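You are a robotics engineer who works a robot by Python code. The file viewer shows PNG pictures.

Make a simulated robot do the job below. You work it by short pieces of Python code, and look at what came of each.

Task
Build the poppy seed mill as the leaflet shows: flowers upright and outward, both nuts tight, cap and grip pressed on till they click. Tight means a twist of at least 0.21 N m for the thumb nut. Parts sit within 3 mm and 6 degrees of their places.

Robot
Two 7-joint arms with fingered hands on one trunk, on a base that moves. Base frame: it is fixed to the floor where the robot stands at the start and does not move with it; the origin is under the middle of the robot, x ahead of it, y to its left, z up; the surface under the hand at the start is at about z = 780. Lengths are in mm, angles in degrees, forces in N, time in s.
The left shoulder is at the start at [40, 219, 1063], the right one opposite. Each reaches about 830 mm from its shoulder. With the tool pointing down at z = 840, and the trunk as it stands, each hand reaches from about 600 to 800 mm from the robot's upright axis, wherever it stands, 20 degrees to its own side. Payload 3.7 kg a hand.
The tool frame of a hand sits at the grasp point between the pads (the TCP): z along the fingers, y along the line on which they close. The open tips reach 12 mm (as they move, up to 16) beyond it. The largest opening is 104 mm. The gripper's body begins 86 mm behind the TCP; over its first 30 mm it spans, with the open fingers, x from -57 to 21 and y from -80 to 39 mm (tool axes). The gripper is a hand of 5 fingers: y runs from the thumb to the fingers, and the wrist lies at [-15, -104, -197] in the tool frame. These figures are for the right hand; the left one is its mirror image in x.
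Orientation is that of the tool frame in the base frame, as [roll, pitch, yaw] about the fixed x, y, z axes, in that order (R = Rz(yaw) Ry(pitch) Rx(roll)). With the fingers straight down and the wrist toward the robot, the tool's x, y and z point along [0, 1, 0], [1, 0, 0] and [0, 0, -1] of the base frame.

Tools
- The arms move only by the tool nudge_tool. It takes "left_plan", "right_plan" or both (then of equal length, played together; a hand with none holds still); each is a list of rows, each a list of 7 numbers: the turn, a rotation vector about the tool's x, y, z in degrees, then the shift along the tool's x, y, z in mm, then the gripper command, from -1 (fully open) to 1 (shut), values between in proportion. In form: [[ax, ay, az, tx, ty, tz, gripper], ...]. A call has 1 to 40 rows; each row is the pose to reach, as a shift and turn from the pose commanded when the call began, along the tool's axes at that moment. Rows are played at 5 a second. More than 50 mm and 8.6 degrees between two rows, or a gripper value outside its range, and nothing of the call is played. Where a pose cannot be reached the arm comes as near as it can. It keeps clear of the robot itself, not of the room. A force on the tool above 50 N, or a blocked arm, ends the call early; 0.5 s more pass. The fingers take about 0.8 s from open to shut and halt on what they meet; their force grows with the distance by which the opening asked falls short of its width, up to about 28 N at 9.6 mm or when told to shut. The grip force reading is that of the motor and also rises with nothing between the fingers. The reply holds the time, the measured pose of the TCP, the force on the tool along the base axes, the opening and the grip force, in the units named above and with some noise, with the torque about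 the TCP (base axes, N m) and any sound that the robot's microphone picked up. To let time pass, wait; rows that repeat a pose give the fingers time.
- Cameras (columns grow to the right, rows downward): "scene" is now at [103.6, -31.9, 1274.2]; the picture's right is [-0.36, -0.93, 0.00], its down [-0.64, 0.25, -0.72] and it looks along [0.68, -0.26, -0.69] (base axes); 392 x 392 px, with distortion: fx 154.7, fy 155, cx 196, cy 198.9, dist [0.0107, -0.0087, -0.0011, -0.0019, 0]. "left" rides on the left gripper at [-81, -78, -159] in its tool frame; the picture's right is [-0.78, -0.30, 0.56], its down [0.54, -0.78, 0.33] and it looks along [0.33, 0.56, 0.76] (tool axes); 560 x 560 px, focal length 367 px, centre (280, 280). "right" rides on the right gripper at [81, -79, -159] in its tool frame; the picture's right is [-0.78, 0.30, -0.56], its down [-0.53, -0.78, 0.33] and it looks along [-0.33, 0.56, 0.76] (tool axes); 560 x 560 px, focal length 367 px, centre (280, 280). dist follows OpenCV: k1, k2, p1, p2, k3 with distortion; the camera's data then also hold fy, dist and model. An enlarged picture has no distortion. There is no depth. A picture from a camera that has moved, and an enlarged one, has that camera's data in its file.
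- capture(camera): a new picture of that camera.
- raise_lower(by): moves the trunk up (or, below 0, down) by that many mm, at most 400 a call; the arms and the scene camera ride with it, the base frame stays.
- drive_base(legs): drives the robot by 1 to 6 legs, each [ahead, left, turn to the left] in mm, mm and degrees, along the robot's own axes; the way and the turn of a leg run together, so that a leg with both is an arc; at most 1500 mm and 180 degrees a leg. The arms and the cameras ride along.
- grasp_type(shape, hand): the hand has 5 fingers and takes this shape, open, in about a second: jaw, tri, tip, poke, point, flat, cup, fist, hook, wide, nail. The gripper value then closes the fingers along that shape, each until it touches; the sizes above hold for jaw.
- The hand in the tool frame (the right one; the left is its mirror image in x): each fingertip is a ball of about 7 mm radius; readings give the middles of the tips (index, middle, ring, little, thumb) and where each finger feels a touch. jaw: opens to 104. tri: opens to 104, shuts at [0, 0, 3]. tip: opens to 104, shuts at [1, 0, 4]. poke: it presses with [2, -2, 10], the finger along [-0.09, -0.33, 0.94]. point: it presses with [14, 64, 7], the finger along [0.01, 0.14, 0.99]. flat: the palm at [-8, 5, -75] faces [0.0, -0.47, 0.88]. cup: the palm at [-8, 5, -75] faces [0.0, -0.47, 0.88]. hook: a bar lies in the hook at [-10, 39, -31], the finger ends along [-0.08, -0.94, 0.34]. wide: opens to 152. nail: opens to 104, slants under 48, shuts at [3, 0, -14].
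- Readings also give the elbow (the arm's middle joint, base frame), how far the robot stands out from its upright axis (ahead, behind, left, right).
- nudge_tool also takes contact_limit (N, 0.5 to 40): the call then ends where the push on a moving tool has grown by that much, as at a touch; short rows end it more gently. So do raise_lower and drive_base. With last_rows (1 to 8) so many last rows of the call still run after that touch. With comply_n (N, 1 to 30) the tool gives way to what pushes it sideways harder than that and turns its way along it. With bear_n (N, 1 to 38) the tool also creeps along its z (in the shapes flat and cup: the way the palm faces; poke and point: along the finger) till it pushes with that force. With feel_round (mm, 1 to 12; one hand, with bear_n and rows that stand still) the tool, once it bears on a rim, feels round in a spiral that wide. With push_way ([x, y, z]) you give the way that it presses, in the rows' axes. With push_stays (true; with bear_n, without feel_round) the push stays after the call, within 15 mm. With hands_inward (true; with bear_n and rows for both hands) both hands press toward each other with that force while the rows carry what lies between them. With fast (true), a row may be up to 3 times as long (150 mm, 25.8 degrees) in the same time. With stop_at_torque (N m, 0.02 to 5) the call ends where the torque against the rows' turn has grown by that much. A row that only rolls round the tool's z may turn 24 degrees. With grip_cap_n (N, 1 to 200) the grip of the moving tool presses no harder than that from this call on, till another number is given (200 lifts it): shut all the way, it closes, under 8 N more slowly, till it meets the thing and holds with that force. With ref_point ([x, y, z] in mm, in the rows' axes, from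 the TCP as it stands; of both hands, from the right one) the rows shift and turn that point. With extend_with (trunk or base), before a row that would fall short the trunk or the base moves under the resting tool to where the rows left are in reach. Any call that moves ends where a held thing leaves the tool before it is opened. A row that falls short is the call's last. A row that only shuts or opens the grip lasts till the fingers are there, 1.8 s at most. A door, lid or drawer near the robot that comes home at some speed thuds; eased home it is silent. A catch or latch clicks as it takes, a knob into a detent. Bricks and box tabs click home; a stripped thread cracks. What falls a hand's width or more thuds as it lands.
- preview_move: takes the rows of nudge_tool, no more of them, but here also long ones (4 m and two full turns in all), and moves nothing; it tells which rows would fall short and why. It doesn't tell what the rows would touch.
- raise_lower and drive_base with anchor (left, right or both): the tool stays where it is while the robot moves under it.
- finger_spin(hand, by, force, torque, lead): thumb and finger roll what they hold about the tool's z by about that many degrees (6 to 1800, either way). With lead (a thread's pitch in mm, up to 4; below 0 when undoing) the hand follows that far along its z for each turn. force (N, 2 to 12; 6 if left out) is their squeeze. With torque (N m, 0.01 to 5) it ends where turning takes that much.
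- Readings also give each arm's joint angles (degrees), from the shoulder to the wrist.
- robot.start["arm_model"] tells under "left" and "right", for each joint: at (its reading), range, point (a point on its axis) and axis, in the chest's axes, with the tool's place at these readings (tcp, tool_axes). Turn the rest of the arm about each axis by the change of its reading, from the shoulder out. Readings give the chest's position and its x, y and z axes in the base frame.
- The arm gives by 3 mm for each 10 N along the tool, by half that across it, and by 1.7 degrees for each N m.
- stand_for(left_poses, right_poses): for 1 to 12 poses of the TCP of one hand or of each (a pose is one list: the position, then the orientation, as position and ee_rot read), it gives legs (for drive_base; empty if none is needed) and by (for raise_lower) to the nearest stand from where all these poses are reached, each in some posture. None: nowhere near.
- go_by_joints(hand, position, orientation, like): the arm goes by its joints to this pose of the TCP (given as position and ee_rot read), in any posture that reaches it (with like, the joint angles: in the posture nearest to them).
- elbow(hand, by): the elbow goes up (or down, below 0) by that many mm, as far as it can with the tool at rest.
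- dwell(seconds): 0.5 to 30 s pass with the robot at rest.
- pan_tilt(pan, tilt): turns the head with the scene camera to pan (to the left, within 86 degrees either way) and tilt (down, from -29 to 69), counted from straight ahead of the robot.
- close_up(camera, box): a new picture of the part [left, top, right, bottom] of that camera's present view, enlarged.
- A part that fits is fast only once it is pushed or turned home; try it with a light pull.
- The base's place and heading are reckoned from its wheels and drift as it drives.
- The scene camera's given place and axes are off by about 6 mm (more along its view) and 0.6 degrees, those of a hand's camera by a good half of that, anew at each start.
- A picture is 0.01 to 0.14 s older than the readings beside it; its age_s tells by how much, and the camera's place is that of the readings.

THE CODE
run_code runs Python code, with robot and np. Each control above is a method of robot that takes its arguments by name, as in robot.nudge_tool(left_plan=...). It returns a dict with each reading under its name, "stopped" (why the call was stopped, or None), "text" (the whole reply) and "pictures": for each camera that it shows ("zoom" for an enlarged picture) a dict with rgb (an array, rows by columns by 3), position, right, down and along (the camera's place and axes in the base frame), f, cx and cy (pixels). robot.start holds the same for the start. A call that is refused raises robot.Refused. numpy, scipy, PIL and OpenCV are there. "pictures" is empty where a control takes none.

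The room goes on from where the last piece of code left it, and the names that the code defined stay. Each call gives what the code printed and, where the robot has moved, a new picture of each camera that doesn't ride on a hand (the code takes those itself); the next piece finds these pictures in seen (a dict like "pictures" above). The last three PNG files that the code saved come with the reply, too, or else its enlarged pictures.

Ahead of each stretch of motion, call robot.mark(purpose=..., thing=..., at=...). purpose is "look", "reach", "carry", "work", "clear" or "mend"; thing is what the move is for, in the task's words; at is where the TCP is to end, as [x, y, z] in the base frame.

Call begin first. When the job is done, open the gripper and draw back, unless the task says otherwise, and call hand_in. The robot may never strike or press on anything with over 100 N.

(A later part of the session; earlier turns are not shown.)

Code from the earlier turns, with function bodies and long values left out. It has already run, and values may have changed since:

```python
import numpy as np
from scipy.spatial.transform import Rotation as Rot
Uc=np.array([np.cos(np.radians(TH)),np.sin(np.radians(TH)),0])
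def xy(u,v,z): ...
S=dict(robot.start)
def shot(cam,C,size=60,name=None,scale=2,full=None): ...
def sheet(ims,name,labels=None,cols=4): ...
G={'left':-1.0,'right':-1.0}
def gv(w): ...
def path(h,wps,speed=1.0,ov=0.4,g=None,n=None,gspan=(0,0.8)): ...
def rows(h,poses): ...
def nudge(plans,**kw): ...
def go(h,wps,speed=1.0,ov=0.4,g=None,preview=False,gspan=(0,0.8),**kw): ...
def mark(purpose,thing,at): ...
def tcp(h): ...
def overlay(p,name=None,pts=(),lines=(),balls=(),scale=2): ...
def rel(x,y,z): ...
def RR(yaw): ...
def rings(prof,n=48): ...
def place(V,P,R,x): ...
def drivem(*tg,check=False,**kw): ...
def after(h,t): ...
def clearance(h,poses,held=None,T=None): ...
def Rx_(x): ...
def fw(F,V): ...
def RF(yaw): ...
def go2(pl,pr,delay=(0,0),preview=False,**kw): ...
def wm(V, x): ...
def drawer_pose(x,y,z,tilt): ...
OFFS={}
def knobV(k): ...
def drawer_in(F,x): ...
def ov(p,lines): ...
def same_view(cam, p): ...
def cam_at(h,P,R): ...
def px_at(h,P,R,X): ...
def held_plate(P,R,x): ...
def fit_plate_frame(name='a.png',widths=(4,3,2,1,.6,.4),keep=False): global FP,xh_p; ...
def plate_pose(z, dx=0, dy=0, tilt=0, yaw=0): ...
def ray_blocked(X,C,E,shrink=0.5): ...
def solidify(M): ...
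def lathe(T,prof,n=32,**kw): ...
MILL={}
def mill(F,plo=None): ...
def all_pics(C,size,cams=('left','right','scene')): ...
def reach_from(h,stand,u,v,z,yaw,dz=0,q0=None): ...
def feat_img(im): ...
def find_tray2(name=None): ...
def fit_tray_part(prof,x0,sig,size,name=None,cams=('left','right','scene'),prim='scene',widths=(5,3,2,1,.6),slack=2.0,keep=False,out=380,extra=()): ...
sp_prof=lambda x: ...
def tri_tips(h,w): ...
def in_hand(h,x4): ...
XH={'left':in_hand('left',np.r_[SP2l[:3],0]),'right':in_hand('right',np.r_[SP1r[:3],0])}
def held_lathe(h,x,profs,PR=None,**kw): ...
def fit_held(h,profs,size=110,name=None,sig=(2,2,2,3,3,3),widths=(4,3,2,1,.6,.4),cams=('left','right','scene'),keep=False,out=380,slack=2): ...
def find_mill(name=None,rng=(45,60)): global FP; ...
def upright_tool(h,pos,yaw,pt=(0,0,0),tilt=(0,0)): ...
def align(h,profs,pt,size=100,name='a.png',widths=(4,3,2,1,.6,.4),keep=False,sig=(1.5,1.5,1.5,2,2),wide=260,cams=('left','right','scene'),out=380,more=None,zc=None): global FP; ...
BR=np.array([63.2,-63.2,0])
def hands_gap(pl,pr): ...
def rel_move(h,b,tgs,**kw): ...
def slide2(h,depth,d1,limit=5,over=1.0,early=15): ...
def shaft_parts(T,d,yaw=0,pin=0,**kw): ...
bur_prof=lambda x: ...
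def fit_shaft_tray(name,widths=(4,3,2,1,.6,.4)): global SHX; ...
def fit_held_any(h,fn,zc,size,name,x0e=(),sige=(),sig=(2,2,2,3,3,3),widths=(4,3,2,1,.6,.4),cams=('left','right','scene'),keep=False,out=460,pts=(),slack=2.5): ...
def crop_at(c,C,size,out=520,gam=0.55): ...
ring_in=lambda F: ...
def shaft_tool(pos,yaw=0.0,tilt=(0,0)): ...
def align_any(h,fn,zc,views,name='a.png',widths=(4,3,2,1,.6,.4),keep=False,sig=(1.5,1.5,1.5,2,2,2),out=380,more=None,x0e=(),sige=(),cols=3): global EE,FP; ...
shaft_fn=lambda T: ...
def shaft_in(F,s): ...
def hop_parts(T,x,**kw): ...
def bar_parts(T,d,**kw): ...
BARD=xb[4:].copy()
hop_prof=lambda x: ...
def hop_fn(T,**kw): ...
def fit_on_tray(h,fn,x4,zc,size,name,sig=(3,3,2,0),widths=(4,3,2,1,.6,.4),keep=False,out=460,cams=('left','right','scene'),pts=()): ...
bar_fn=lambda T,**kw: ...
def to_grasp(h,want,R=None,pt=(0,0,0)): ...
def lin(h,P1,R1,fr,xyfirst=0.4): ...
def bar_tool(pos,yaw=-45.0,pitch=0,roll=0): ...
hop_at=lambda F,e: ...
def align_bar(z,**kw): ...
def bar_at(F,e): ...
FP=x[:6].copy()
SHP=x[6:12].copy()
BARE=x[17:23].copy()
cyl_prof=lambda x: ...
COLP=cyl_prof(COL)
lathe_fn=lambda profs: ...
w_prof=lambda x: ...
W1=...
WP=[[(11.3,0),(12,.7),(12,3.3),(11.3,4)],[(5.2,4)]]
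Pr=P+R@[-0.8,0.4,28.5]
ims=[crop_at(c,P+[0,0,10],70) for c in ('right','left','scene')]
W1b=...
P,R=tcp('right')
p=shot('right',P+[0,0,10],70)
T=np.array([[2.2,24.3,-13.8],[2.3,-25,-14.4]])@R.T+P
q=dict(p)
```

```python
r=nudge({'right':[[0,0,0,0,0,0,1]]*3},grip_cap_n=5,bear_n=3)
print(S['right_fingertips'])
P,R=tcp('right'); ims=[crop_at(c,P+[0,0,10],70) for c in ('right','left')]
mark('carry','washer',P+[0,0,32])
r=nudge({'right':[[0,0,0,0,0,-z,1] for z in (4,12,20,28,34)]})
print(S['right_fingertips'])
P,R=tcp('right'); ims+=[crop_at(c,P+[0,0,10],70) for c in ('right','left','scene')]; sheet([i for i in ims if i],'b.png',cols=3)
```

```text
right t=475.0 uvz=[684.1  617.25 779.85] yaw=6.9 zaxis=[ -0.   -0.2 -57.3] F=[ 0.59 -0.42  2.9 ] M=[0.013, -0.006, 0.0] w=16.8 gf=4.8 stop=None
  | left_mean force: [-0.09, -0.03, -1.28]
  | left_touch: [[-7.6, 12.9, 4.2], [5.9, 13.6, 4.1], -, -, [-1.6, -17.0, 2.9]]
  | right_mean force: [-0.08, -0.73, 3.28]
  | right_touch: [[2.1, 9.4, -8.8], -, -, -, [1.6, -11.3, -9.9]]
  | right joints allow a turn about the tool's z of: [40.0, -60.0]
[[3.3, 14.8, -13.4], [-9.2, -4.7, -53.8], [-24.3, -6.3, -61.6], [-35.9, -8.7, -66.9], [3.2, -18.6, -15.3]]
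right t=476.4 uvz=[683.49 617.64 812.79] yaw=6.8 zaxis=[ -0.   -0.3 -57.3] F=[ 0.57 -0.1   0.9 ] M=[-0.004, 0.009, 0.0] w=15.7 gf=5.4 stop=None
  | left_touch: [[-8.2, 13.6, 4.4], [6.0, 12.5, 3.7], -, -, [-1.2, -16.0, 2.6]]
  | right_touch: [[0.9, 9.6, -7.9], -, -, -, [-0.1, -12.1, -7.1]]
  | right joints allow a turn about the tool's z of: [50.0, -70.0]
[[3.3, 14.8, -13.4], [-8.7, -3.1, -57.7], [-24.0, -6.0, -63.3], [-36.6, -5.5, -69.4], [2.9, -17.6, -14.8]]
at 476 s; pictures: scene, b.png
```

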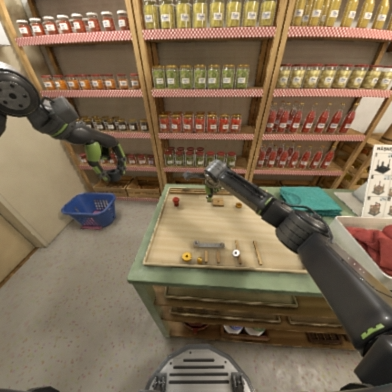

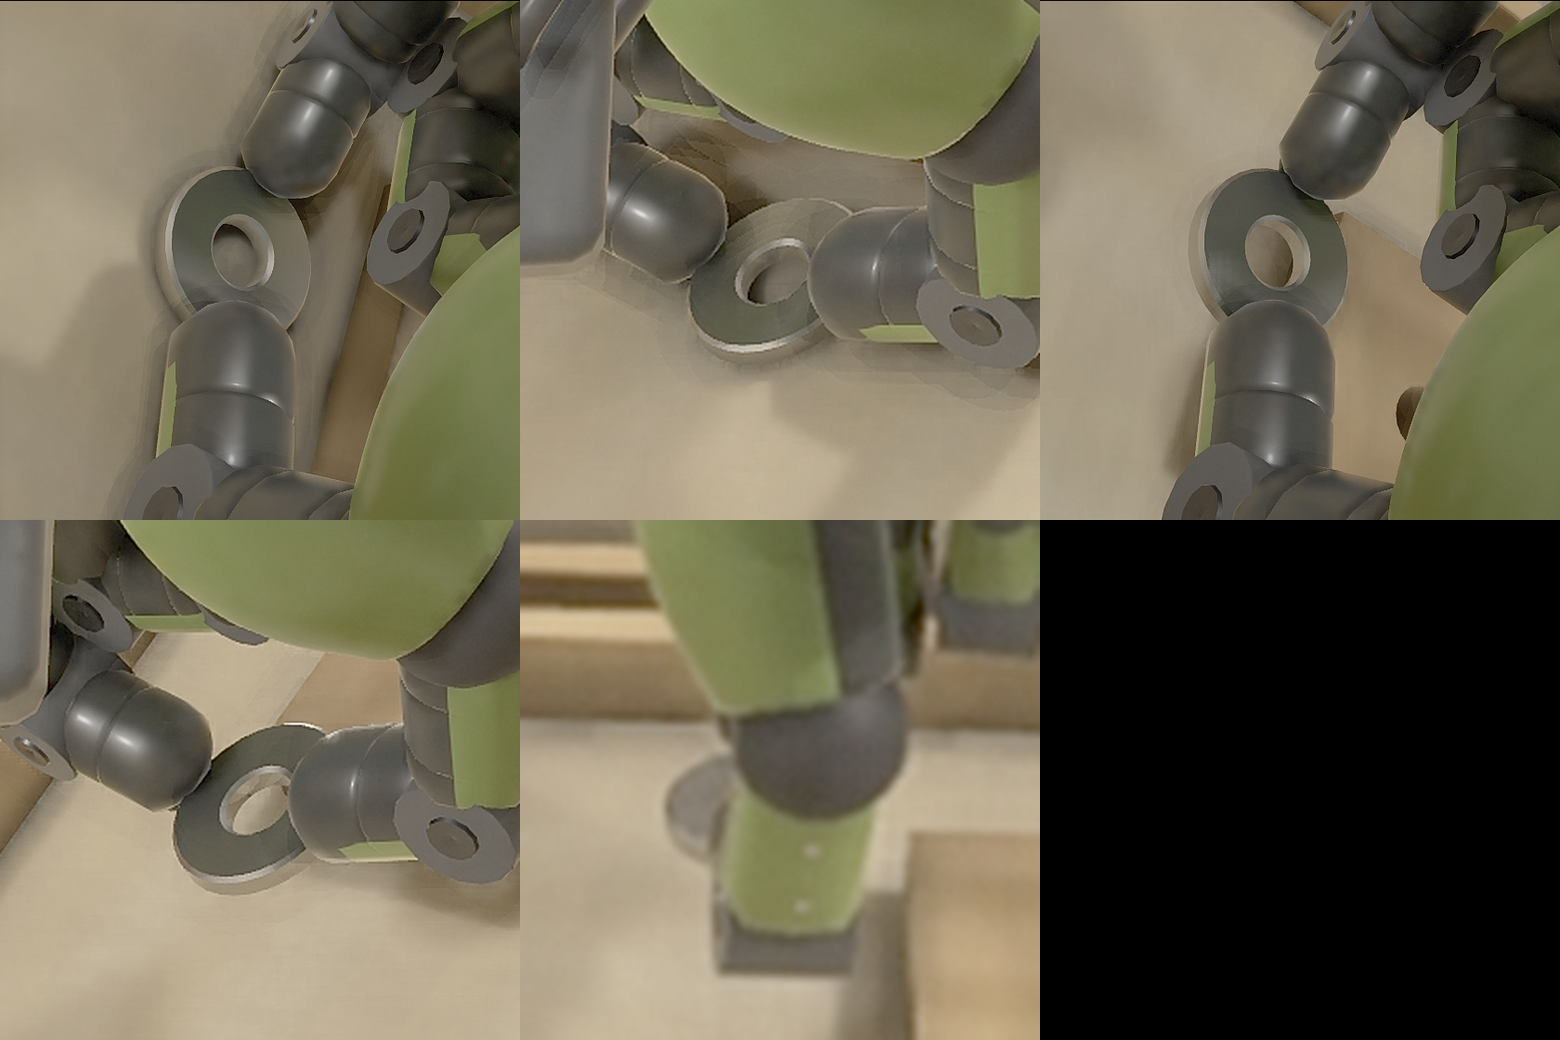

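```python
XH['right'][:3]=[1.5,-1,-4.9]
fit_held('right',WP,size=50,name='a.png',cams=('right','left'),widths=(2,1.5,1,.6,.4),sig=(1.5,1.5,0.7,4,4))
P,R=tcp('right'); Pcr=rel(465,-235,1020)
mark('carry','washer',Pcr)
r=go('right',[(P+[0,0,70]-15*Uc,R,0.7),(Pcr,RR(12),0.7,0.6)])
fit_held('right',WP,size=50,name='a.png',cams=('right','scene'),widths=(2,1.5,1,.6,.4),sig=(1.5,1.5,0.7,4,4))
fit_held('left',COLP,size=70,name='b.png',cams=('left','scene'))
```

```text
fit n=171 med=0.37 x [ 0.89  1.19  0.84 -3.17  0.46] off [array([-0.8 , -0.53,  0.81])] 
   sd [0.13 0.14 0.26 0.27 0.31]
right in hand [ 2.26  0.17 -4.06] axis in tool (deg) [2.98 0.41] in room [0.07 3.34]
right t=481.2 uvz=[ 510.84  402.9  1017.92] yaw=22.2 zaxis=[  0.2   0.1 -57.3] F=[-0.59  0.42  0.1 ] M=[-0.021, -0.029, 0.02] w=15.6 gf=5.3 stop=None
  | left_touch: [[-9.1, 13.6, 4.1], [5.4, 12.9, 3.2], -, -, [-2.3, -15.6, 2.7]]
  | right_touch: [[0.6, 10.1, -6.6], -, -, -, [0.8, -11.5, -6.8]]
  | right joints allow a turn about the tool's z of: [160.0, -150.0]
fit n=161 med=0.35 x [ 0.   -0.59  0.11 -2.18 -1.73] off [array([-0.49,  1.39, -0.59])] 
   sd [0.13 0.13 0.25 0.37 0.36]
right in hand [ 2.17 -0.35 -3.96] axis in tool (deg) [ 5.16 -1.32] in room [-3.33  4.18]
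fit n=150 med=0.46 x [-0.97 -0.42 -0.86  1.71 -0.92] off [array([-1.49, -0.54,  1.05])] 
   sd [0.07 0.07 0.13 0.13 0.15]
left in hand [-0.54 -0.54 14.3 ] axis in tool (deg) [-2.03  0.2 ] in room [-0.34 -1.98]
at 481 s; pictures: scene, a.png, b.png
```

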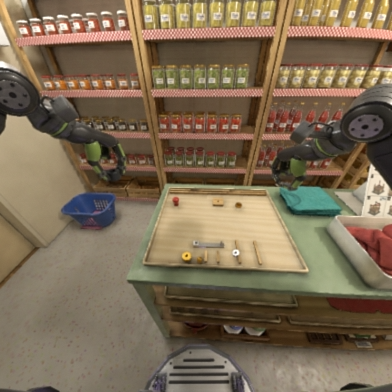

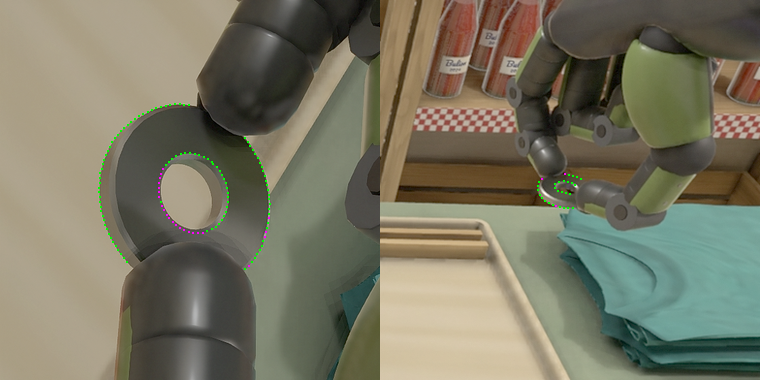

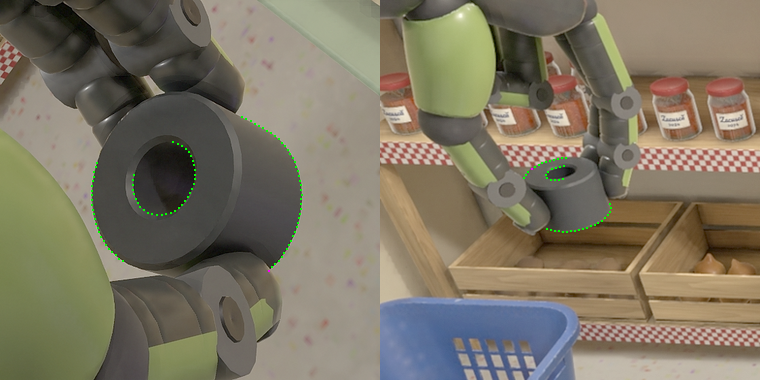

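```python
tg=(38,-615,2)
mark('carry','washer',after('right',tg))
r=drivem(tg)
find_mill('a.png')
fit_held('right',WP,size=50,name='b.png',cams=('right','scene'),widths=(2,1.5,1,.6,.4),sig=(1.5,1.5,0.7,4,4))
Ph,Rh=upright_tool('right',BR+[0,0,194],12)
Pls=fw(FP,[-150,180,250]); Rls=RF(-35); print(px_at('left',Pls,Rls,fw(FP,[BR+[0,0,190],[0,0,223]])))
P,R=tcp('right')
pr=path('right',[(Ph+[0,0,22],Rh,0.7),(Ph,Rh,0.5,0.5)]); pl=path('left',[(Pls,Rls,0.8)])
go2(pl,pr,preview=True); print('gap',hands_gap(pl,pr)); clearance('right',pr+[upright_tool('right',BR+[0,0,171],12)])
```

```text
legs [[-84.5, -1159.1, -1.6]] umax 66
-> [  38.93 -618.2     2.7 ] t 487.5 stopped None
  | left_touch: [[-7.7, 12.8, 3.7], [5.7, 12.6, 3.8], -, -, [-0.8, -16.5, 2.9]]
  | right_touch: [[1.0, 10.2, -7.0], -, -, -, [1.4, -12.4, -7.2]]
coarse [ 0.75 -7.   -2.    0.  ]
coarse [ 0.83  0.5  -0.5   0.25]
fit n=1631 med=0.17 x [ 758.34 -567.01  794.54    6.69    0.01    0.07] off [array([ 1.46, -1.19, -1.35]), array([1.67, 1.16, 1.23])] 
   sd [0.24 0.04 0.16 0.02 0.02 0.02]
base on map [  44.69 -619.33    2.96]
fit n=156 med=0.33 x [ 0.06 -0.06 -0.05  0.7  -0.06] off [array([-1.57, -0.25, -0.96])] 
   sd [0.13 0.13 0.24 0.33 0.36]
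right in hand [ 2.26 -0.4  -4.01] axis in tool (deg) [ 4.46 -1.38] in room [-2.97  3.51]
[[278.  61. 388.]
 [272.  90. 319.]]
15 every row is in reach
gap 155.7
clearance {('hand', 'rodBR'): (3.9, 16), ('hand', 'bar'): (2.8, 16), ('hand', 'spacers'): (13.7, 16), ('hand', 'hopper'): (29.9, 16)}
at 488 s; pictures: scene, a.png, b.png
```

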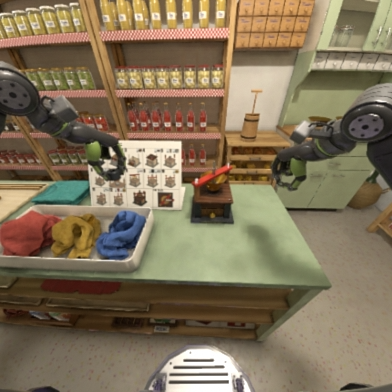

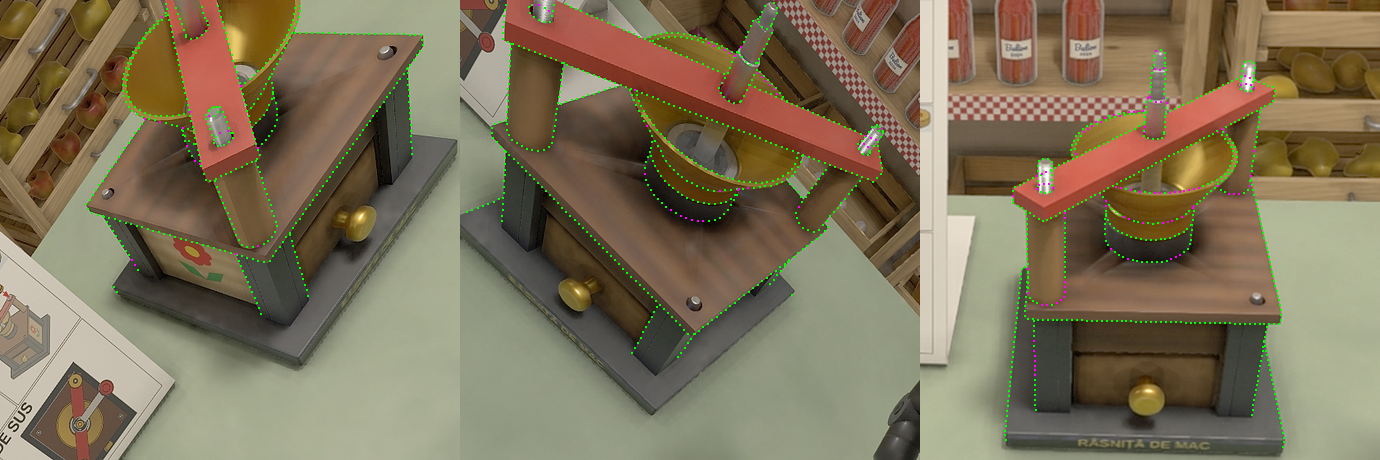

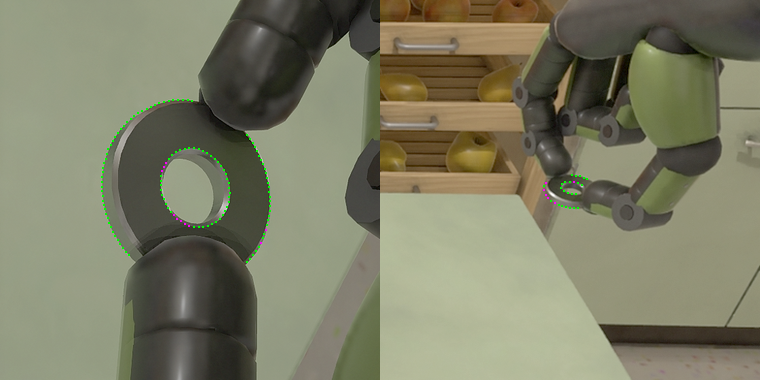

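```python
Pls=fw(FP,[-175,135,250]); Rls=RF(-30); print(px_at('left',Pls,Rls,fw(FP,[BR+[0,0,190],[0,0,223]])))
pl=path('left',[(Pls,Rls,0.8)]); print('gap',hands_gap(pl,pr))
mark('carry','washer',Ph)
r=go2(pl,pr)
b=align('right',WP,BR+[0,0,188],size=60,sig=(1,1,0.7,3,3),widths=(3,2,1,.6,.4),out=420)
```

```text
[[262.  82. 391.]
 [247. 119. 325.]]
gap 131.7
left t=490.9 uvz=[ 568.61 -454.51 1045.59] yaw=-23.2 zaxis=[  0.    0.1 -57.3] F=[ 0.24 -0.34 -1.2 ] M=[0.004, -0.009, -0.03] w=22.7 gf=12.1 stop=None
right t=490.9 uvz=[ 829.58 -626.1   983.77] yaw=18.9 zaxis=[ -2.8   3.7 -57.1] F=[-0.38  0.71 -0.6 ] M=[-0.048, 0.014, 0.01] w=15.5 gf=5.3 stop=None
  | left_touch: [[-7.8, 13.1, 4.1], [7.5, 12.7, 3.9], -, -, [-0.9, -15.7, 2.8]]
  | right_touch: [[1.3, 9.8, -6.9], -, -, -, [1.1, -12.2, -7.0]]
  | left joints allow a turn about the tool's z of: [110.0, -150.0]
  | right joints allow a turn about the tool's z of: [50.0, -30.0]
fit n=2469 med=0.27 x [ 758.92 -568.09  793.83    6.66   -0.06    0.02   -1.33    0.91    0.08    8.15    5.21] off [array([-0.42, -0.73,  1.15]), array([-0.36,  1.04,  0.47])] 
   sd [0.04 0.02 0.09 0.01 0.01 0.02 0.06 0.07 0.11 0.17 0.21]
right foot [ 63.61 -64.9  193.91] lean deg [ 6.85 -6.82]
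at 491 s; pictures: scene, a.png
```

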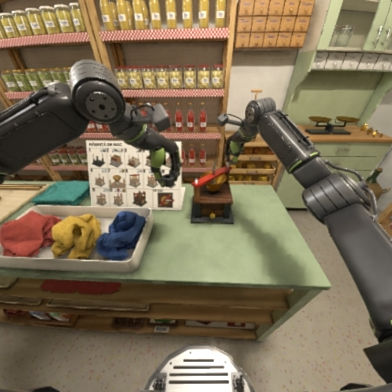

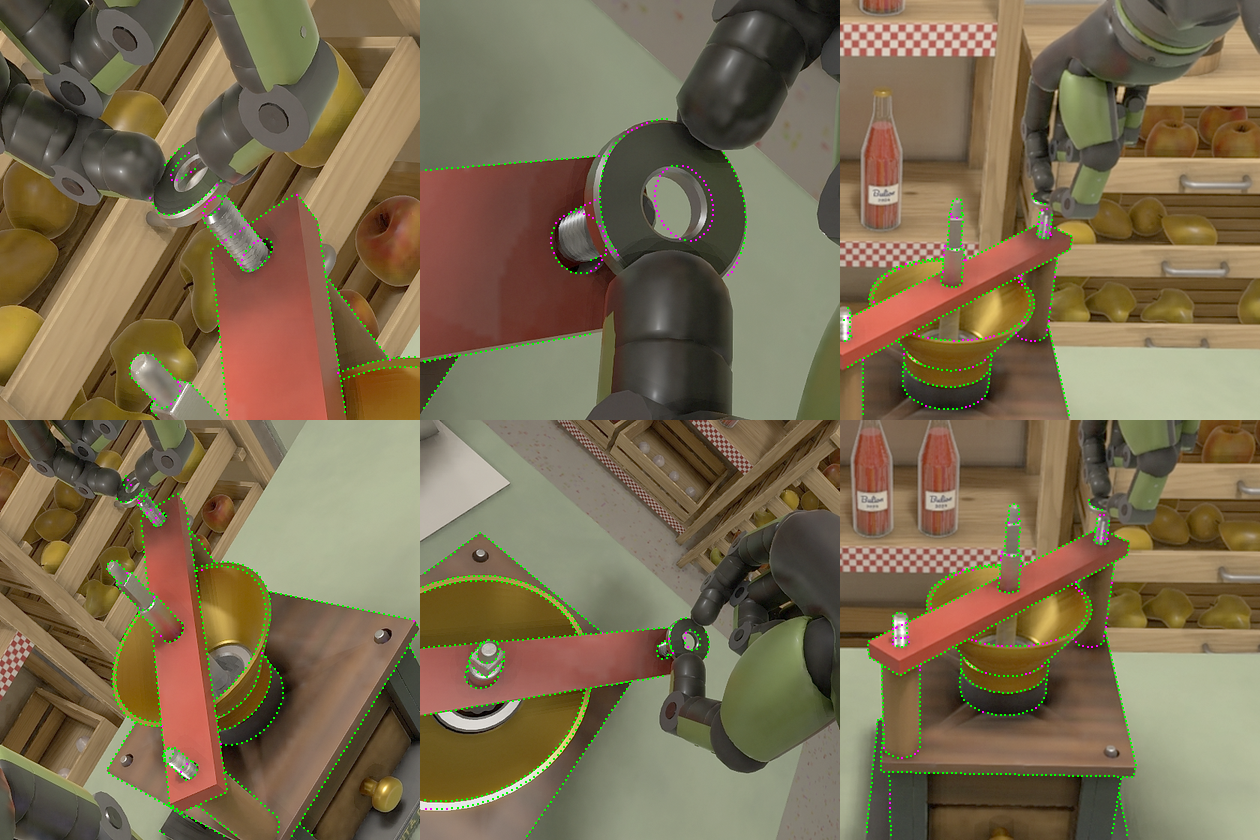

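```python
darkf=lambda c:(c.max(-1)<95)&(np.abs(c[...,0]-c[...,1])<22)
def wash_fn(T,**kw):
    kw=dict(kw); kw['w']=2.0
    return [lathe(T,WP[0],grp='w',**dict(kw,w=0.7)),lathe(T,[(5.2,4)],grp='w',**kw),lathe(T,[(11.3,4)],grp='w',**kw)]
R0_=Rot.from_rotvec(np.radians(XH['right'][3:])).as_matrix()
ax=np.array([2.0,-1.0,-57.3]); ax/=np.linalg.norm(ax); xx=np.cross([0,1,0],ax); xx/=np.linalg.norm(xx)
XH['right']=np.r_[2.26,-0.4,-4.0,np.degrees(Rot.from_matrix(np.c_[xx,np.cross(ax,xx),ax]).as_rotvec())]
b=align_any('right',wash_fn,(0,0,3),[(BR+[0,0,190],55,('left','right')),((30,-30,150),230,None)],sig=(1,1,0.7,3,3,0),widths=(1.5,1,.7,.5,.3),out=520,keep=True)
print(XH['right'][:3],57.3*Rx_(XH['right'])[:2,2])
```

```text
fit n=2120 med=0.30 x [ 758.43 -568.06  795.17    6.68   -0.03    0.08    0.      0.15    0.13    0.49   -4.33    0.  ] off [array([ 0.11, -0.76, -0.33]), array([-0.16,  0.94, -0.69])] 
   sd [0.04 0.02 0.06 0.01 0.01 0.02 0.04 0.04 0.07 0.1  0.1  0.  ]
right origin [ 63.28 -64.32 192.69] lean deg [-0.5   1.84] yaw -77.82 extra []
[ 2.03 -0.22 -3.89] [ 6.32 -1.49]
at 491 s; pictures: a.png
```

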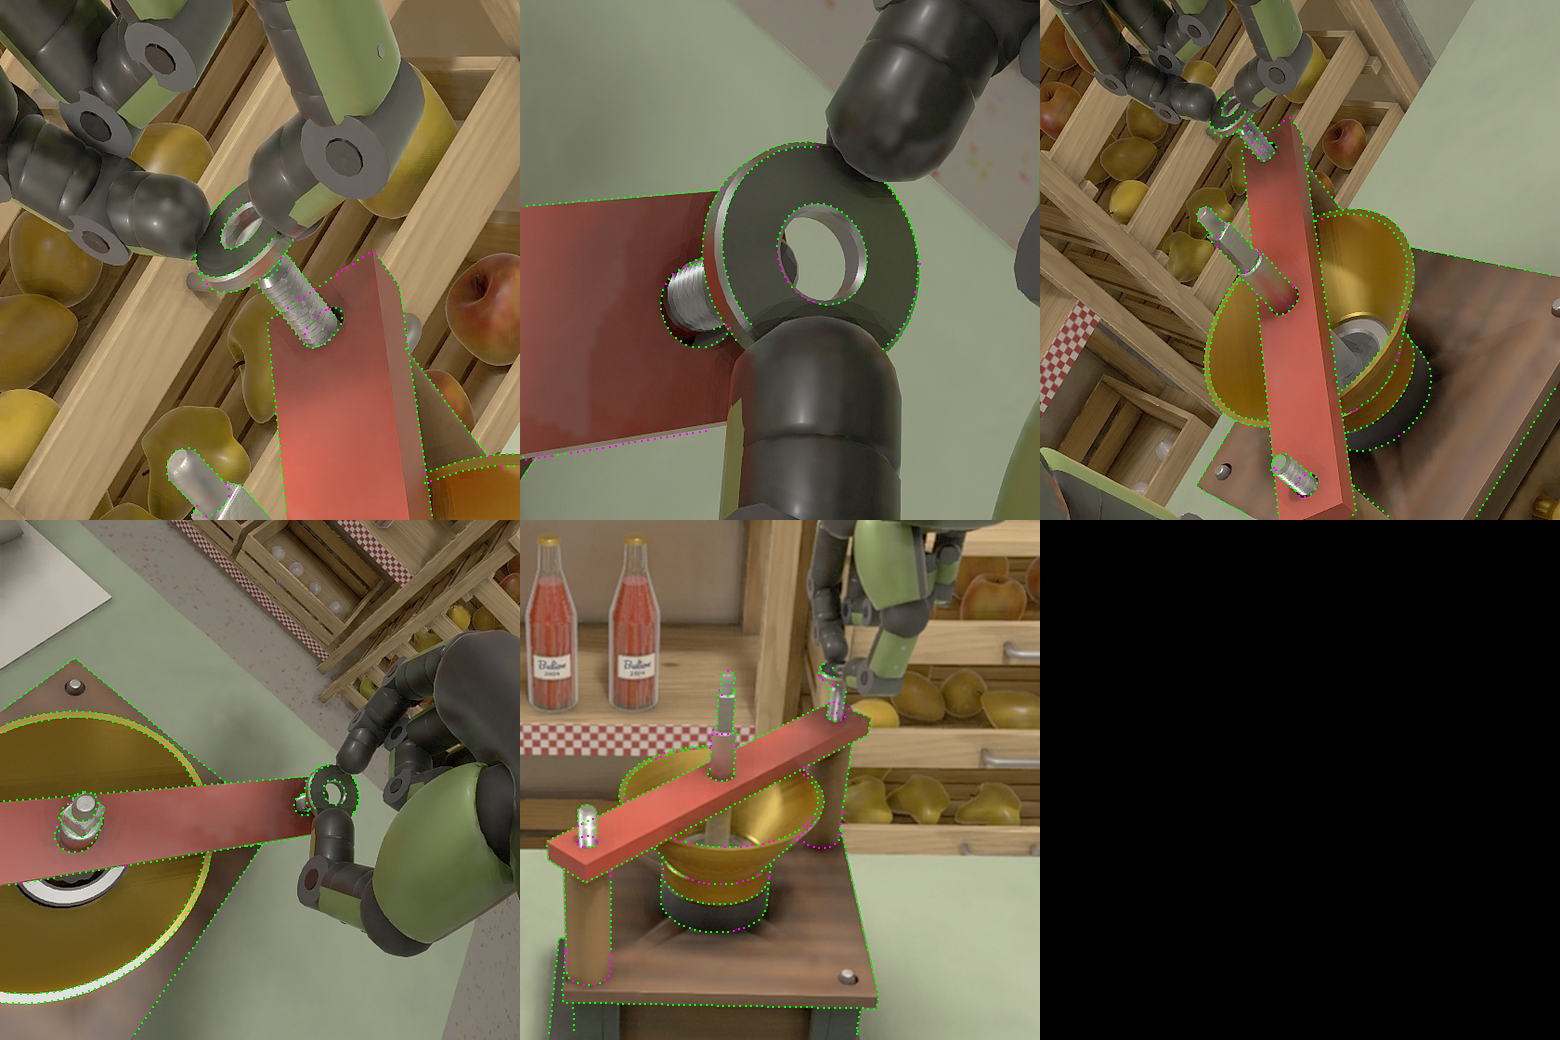

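```python
mark('carry','washer',upright_tool('right',BR+[0,0,171],12)[0])
r=rel_move('right',b,[BR+[0,-0.4,191],BR+[0,0,189.5],BR+[0,0,188.5]],contact_limit=1.5)
b=align_any('right',wash_fn,(0,0,3),[(BR+[0,0,188],55,('left','right')),((30,-30,150),230,None)],sig=(.7,.7,0.5,2,2,0),widths=(2,1.5,1,.7,.5,.3),out=520,keep=True)
```

```text
right t=492.2 uvz=[ 829.31 -623.5   980.07] yaw=18.8 zaxis=[ -2.8   3.8 -57.1] F=[-0.16  0.69 -0.1 ] M=[0.021, 0.029, 0.01] w=15.5 gf=5.1 stop=None
  | left_touch: [[-7.6, 12.9, 3.6], [7.6, 13.1, 4.2], -, -, [-1.4, -16.0, 2.6]]
  | right_touch: [[0.9, 10.1, -6.5], -, -, -, [0.9, -12.3, -7.3]]
  | right joints allow a turn about the tool's z of: [50.0, -30.0]
fit n=2063 med=0.29 x [ 758.52 -567.1   795.15    6.67   -0.01    0.11    0.14   -0.13   -0.26   -0.15   -0.07    0.  ] off [array([ 0.15, -1.7 , -0.44]), array([-0.06,  0.04, -0.82])] 
   sd [0.04 0.03 0.06 0.01 0.01 0.02 0.04 0.04 0.07 0.1  0.1  0.  ]
right origin [ 62.92 -62.53 189.34] lean deg [-0.37  1.88] yaw -77.9 extra []
at 492 s; pictures: scene, a.png
```

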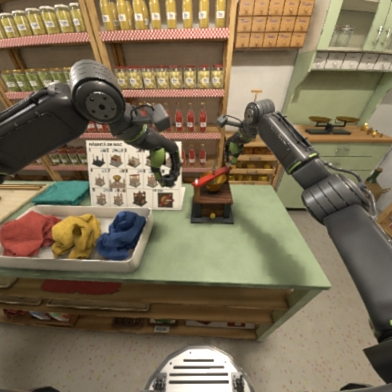

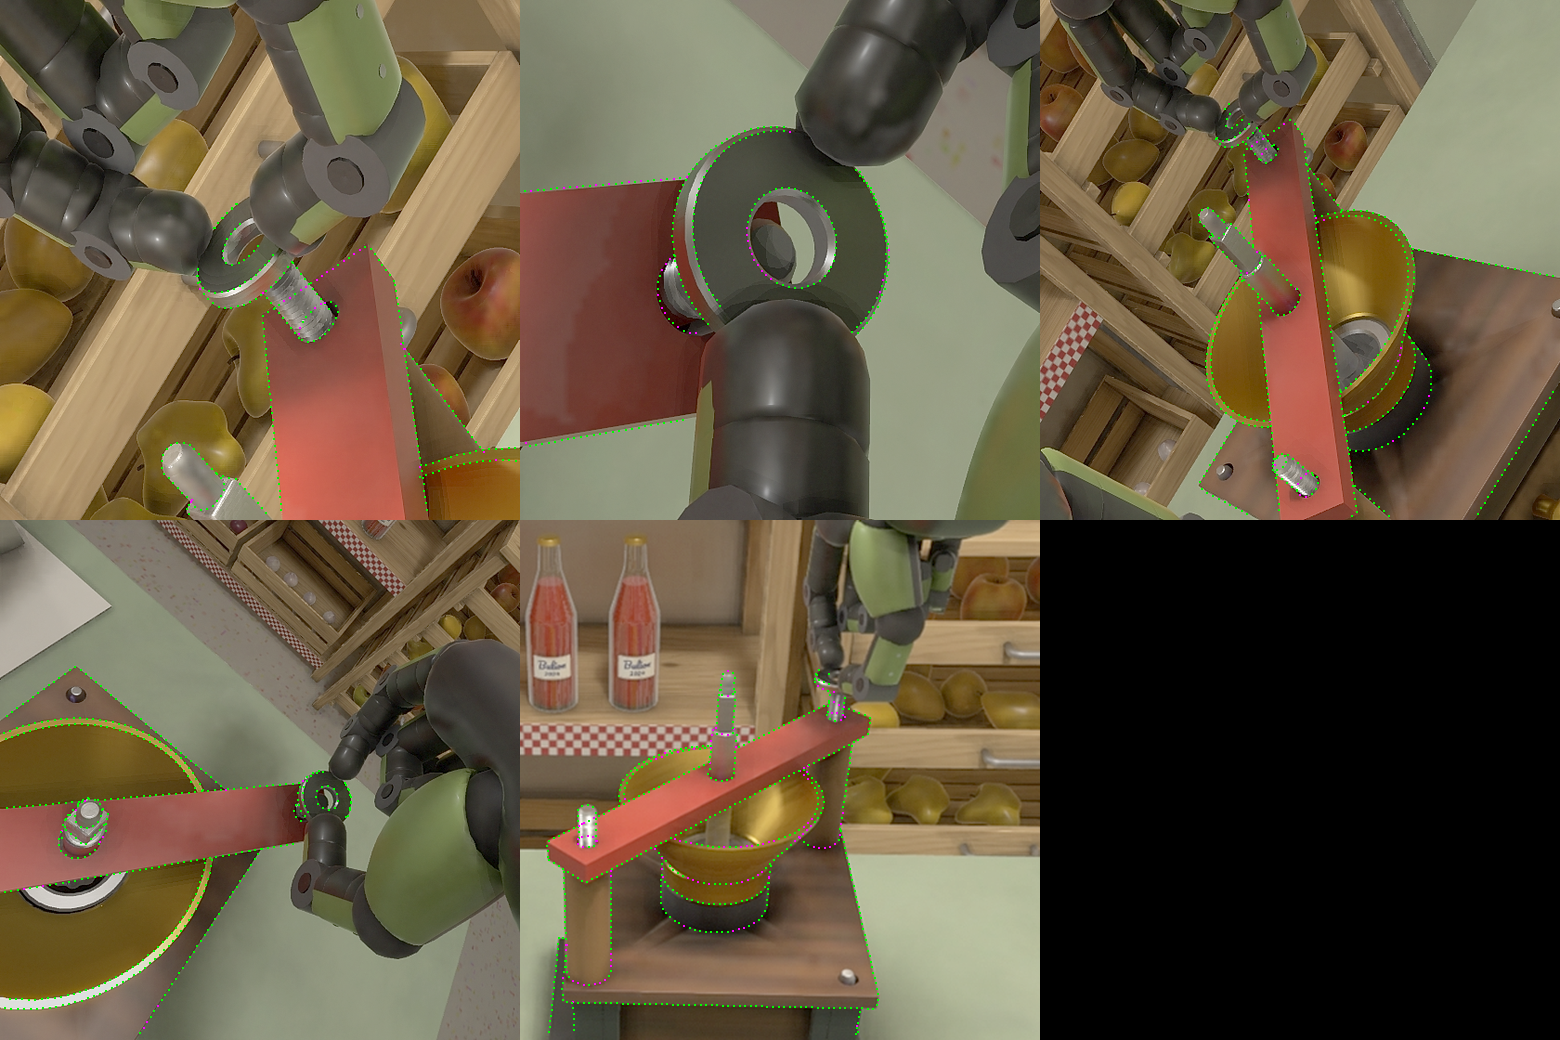

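```python
r=rel_move('right',b,[BR+[-0.1,0.2,z] for z in (188.3,187,185.6,184,181.5,178,174.5,172,170.5)],contact_limit=1.5)
b=align_any('right',wash_fn,(0,0,3),[(BR+[0,0,178],55,('left','right')),((30,-30,150),230,None)],sig=(.7,.7,0.5,3,3,0),widths=(2,1.5,1,.7,.5,.3),out=520,keep=True)
```

```text
right t=494.0 uvz=[ 828.38 -624.58  972.64] yaw=18.9 zaxis=[ -2.9   3.7 -57.1] F=[1.82 0.28 0.  ] M=[-0.037, -0.014, -0.04] w=15.5 gf=4.7 stop=stopped in row 7 (right hand): the force on the tool changed by as much as was asked; the commanded pose now lies on the row's line, as far along as the tool got
  | left_touch: [[-7.8, 12.9, 3.5], [7.5, 13.8, 3.8], -, -, [-1.2, -16.1, 2.5]]
  | right_touch: [[0.1, 10.1, -6.2], -, -, -, [2.6, -11.8, -6.1]]
  | right joints allow a turn about the tool's z of: [50.0, -30.0]
  | stopped in row 7 (right hand): the force on the tool changed by as much as was asked; the commanded pose now lies on the row's line, as far along as the tool got
fit n=2120 med=0.34 x [ 758.32 -567.41  794.84    6.71   -0.02    0.09   -0.17    0.14    0.19    0.15   -0.11    0.  ] off [array([ 0.15, -1.34,  0.03]), array([ 0.01,  0.37, -0.35])] 
   sd [0.04 0.02 0.05 0.01 0.01 0.02 0.03 0.03 0.06 0.1  0.1  0.  ]
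right origin [ 62.3  -63.39 181.98] lean deg [-0.45  2.02] yaw -77.87 extra []
at 494 s; pictures: scene, a.png
```

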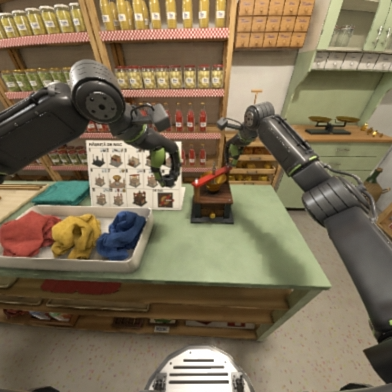

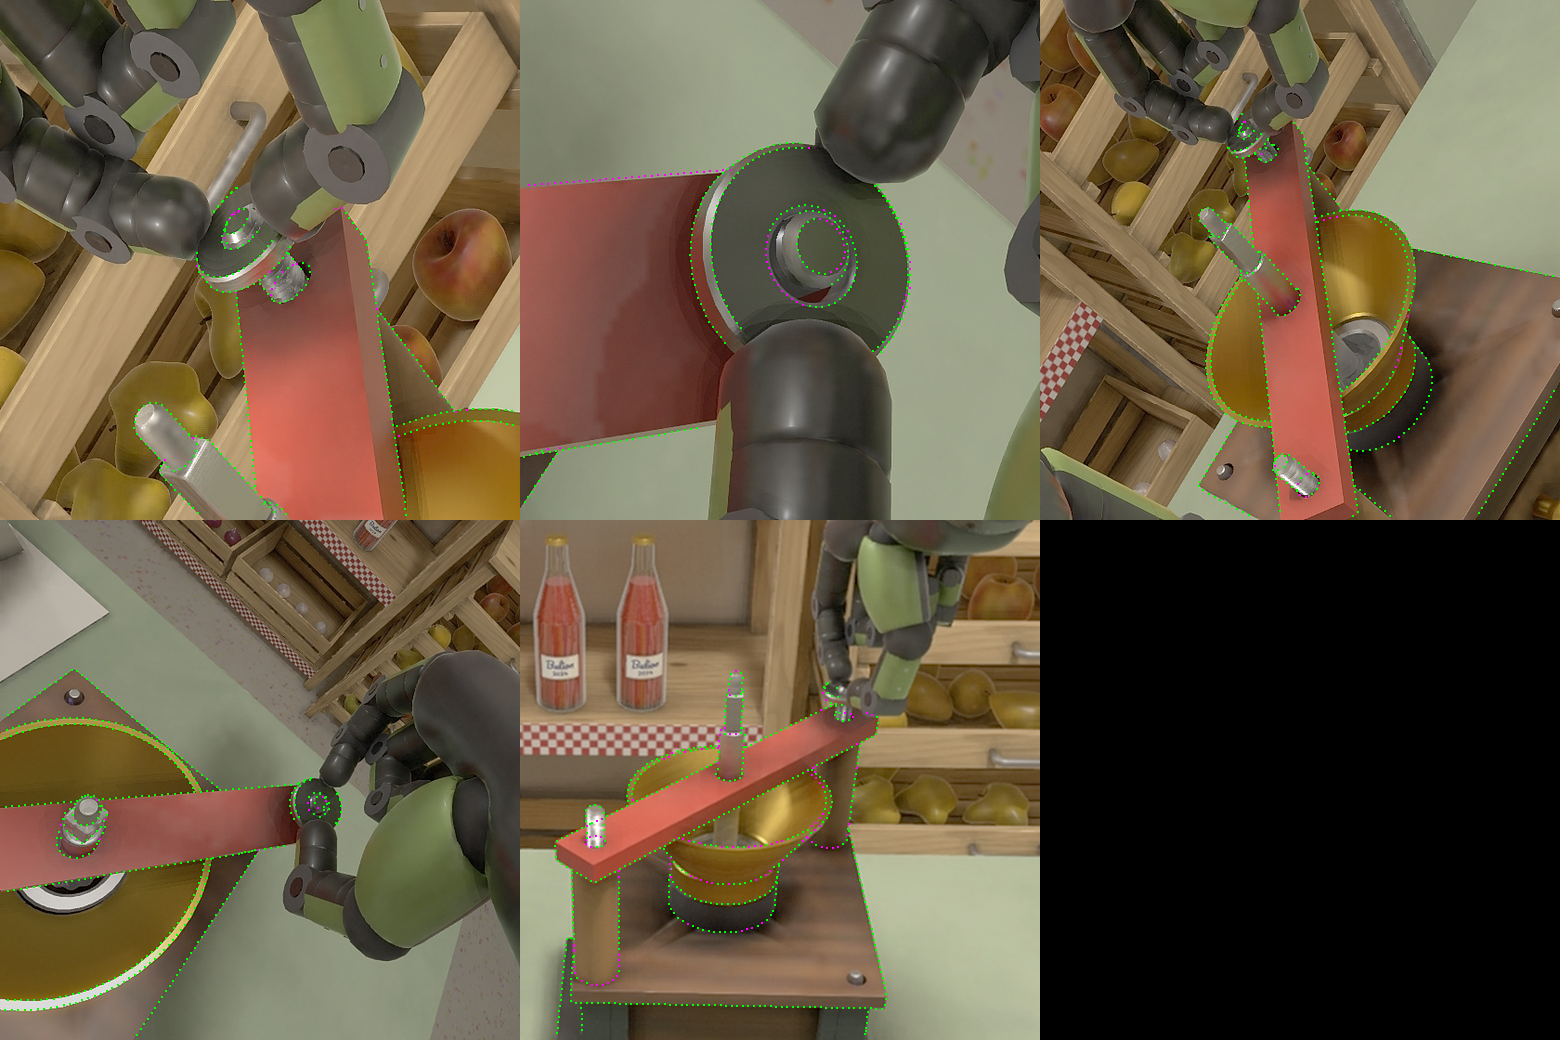

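```python
r=rel_move('right',b,[BR+[0.2,0,z] for z in (181.5,179.5,176.5,173.5,171.5,170.3)],contact_limit=3)
b=align_any('right',wash_fn,(0,0,3),[(BR+[0,0,175],55,('left','right')),((30,-30,150),230,None)],sig=(.7,.7,0.5,3,3,0),widths=(2,1.5,1,.7,.5,.3),out=520,keep=True)
```

```text
right t=495.6 uvz=[ 829.77 -623.    961.12] yaw=18.9 zaxis=[ -2.8   3.8 -57.1] F=[-0.13  0.06  0.7 ] M=[0.006, 0.013, 0.0] w=15.6 gf=4.5 stop=None
  | left_touch: [[-8.7, 13.2, 4.4], [7.3, 12.9, 4.5], -, -, [-0.4, -15.8, 2.8]]
  | right_touch: [[0.6, 10.1, -7.4], -, -, -, [2.1, -11.6, -7.4]]
  | right joints allow a turn about the tool's z of: [60.0, -30.0]
fit n=1975 med=0.29 x [ 759.02 -566.95  795.05    6.7    -0.03    0.06   -0.68    0.75    0.69    3.79   -2.7     0.  ] off [array([-0.65, -1.75,  0.01]), array([-0.14,  0.03, -1.04])] 
   sd [0.04 0.03 0.05 0.01 0.01 0.02 0.03 0.03 0.06 0.16 0.14 0.  ]
right origin [ 64.25 -62.89 169.49] lean deg [-4.79  3.78] yaw -77.9 extra []
at 496 s; pictures: scene, a.png
```

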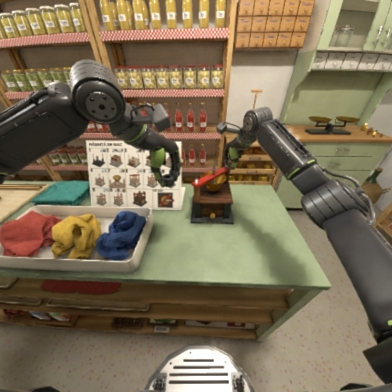

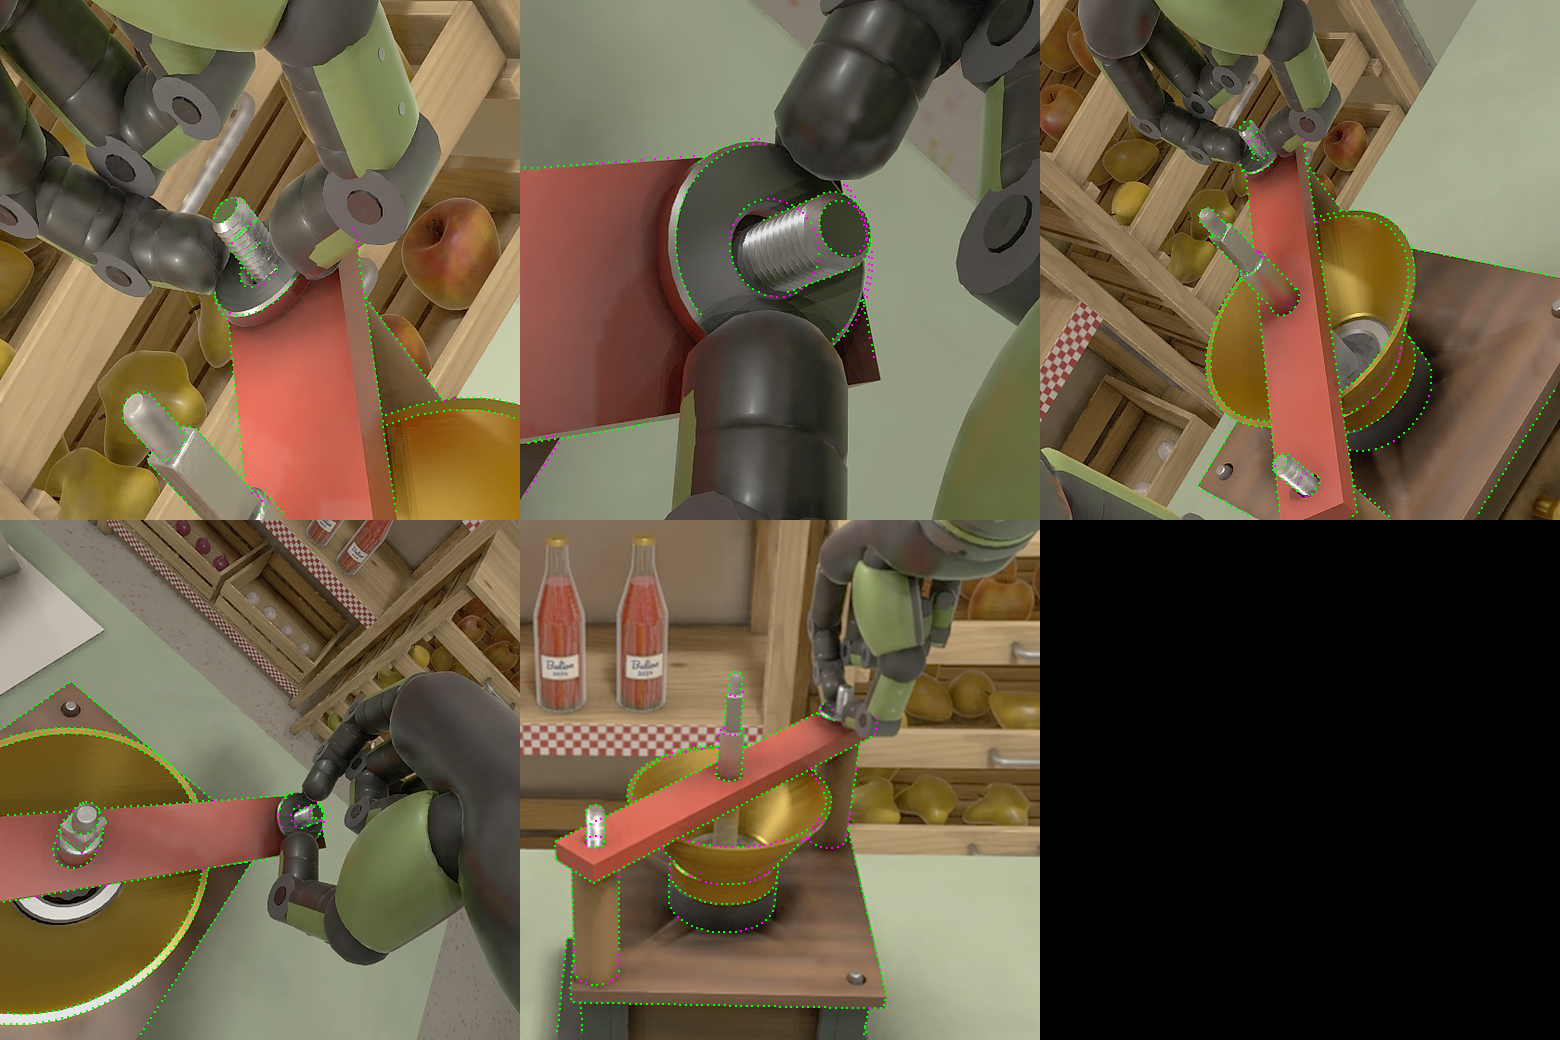

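```python
mark('clear','washer',tcp('right')[0])
r=nudge({'right':[[0,0,0,0,0,-1,gv(36)]]})
ZBAR=BARE[2]+BARD[2]
MILL['wBR']=lambda F:[lathe(lambda V:fw(F,V+BR+[0,0,ZBAR]),WP[0],w=0.3)]
fit_held('left',COLP,size=70,name='b.png',cams=('left','scene'))
P,R=tcp('right'); Pcr=fw(FP,[-140,-195,250]); Rcr=RF(48); print(px_at('right',Pcr,Rcr,fw(FP,[[0,0,225],[0,0,175]])))
SC=np.r_[SHP[:2],0]
Ph,Rh=upright_tool('left',SC+[0,0,230],-20)
pr=path('right',[(P+[0,0,55],R,0.7),(Pcr,Rcr,0.9,0.3)]); pl=path('left',[(Ph+[0,0,12],Rh,0.7),(Ph,Rh,0.5,0.4)])
dl=6; go2(pl,pr,delay=(dl,0),preview=True); clearance('right',pr); print('gap',hands_gap([tcp('left')+(0,)]*dl+pl,pr),len(pl),len(pr))
clearance('left',pl,held=place(rings([(16,0),(8,0),(0.1,0),(16,22)],12),np.zeros(3),np.eye(3),XH['left']))
```

```text
right t=496.9 uvz=[ 829.21 -623.76  960.78] yaw=18.9 zaxis=[ -2.8   3.8 -57.1] F=[-0.37 -0.14 -0.6 ] M=[0.006, 0.013, 0.03] w=35.9 gf=0.1 stop=None
  | left_touch: [[-8.6, 12.9, 3.8], [4.9, 13.1, 3.4], -, -, [-0.7, -16.2, 2.9]]
  | right joints allow a turn about the tool's z of: [50.0, -30.0]
fit n=135 med=0.31 x [ 0.13  0.18  0.4  -0.48  0.51] off [array([0.38, 1.44, 0.07])] 
   sd [0.07 0.07 0.14 0.13 0.14]
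left in hand [-0.57 -0.39 14.7 ] axis in tool (deg) [-1.34  0.34] in room [-0.27 -1.51]
[[322. 106. 325.]
 [290. 141. 363.]]
20 every row is in reach
clearance {('hand', 'rodBR'): (13.9, 1), ('hand', 'spacers'): (18.1, 1), ('hand', 'hopper'): (30.0, 1), ('hand', 'bar'): (5.9, 1)}
gap 106.9 14 13
clearance {('hand', 'shaft'): (13.9, 14), ('part', 'shaft'): (6.0, 14)}
at 497 s; pictures: scene, b.png
```

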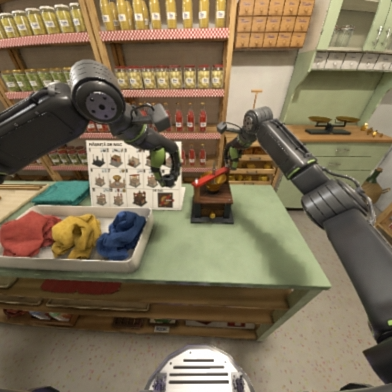

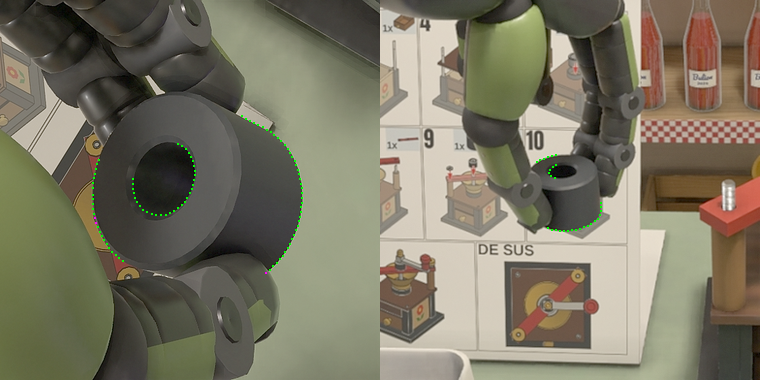

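```python
mark('carry','black collar',Ph)
r=go2(pl,pr,delay=(dl,0))
b=align('left',COLP,SC+[0,0,225],size=80,out=420)
```

```text
left t=502.1 uvz=[ 759.55 -563.11 1038.64] yaw=-13.4 zaxis=[ -0.2  -1.1 -57.3] F=[-0.65  0.29 -1.4 ] M=[0.028, 0.011, 0.03] w=23.4 gf=11.8 stop=None
right t=502.1 uvz=[ 644.23 -776.88 1047.2 ] yaw=54.3 zaxis=[ -0.2  -0.3 -57.3] F=[-0.04  0.09 -0.7 ] M=[-0.009, -0.004, -0.03] w=36.1 gf=0.1 stop=None
  | left_touch: [[-8.0, 12.5, 3.6], [6.9, 13.0, 2.4], -, -, [-1.2, -15.9, 2.2]]
  | left joints allow a turn about the tool's z of: [30.0, -40.0]
  | right joints allow a turn about the tool's z of: [170.0, -80.0]
fit n=3009 med=0.28 x [ 757.36 -566.27  793.32    6.72   -0.04    0.13   -0.13    0.28   -0.08    0.71   -0.37] off [array([2.44, 0.17, 1.28]), array([ 1.57, -0.55,  0.91])] 
   sd [0.03 0.02 0.05 0.01 0.01 0.02 0.04 0.03 0.06 0.07 0.09]
left foot [  1.83   2.07 230.72] lean deg [-0.07 -1.1 ]
at 502 s; pictures: scene, a.png
```

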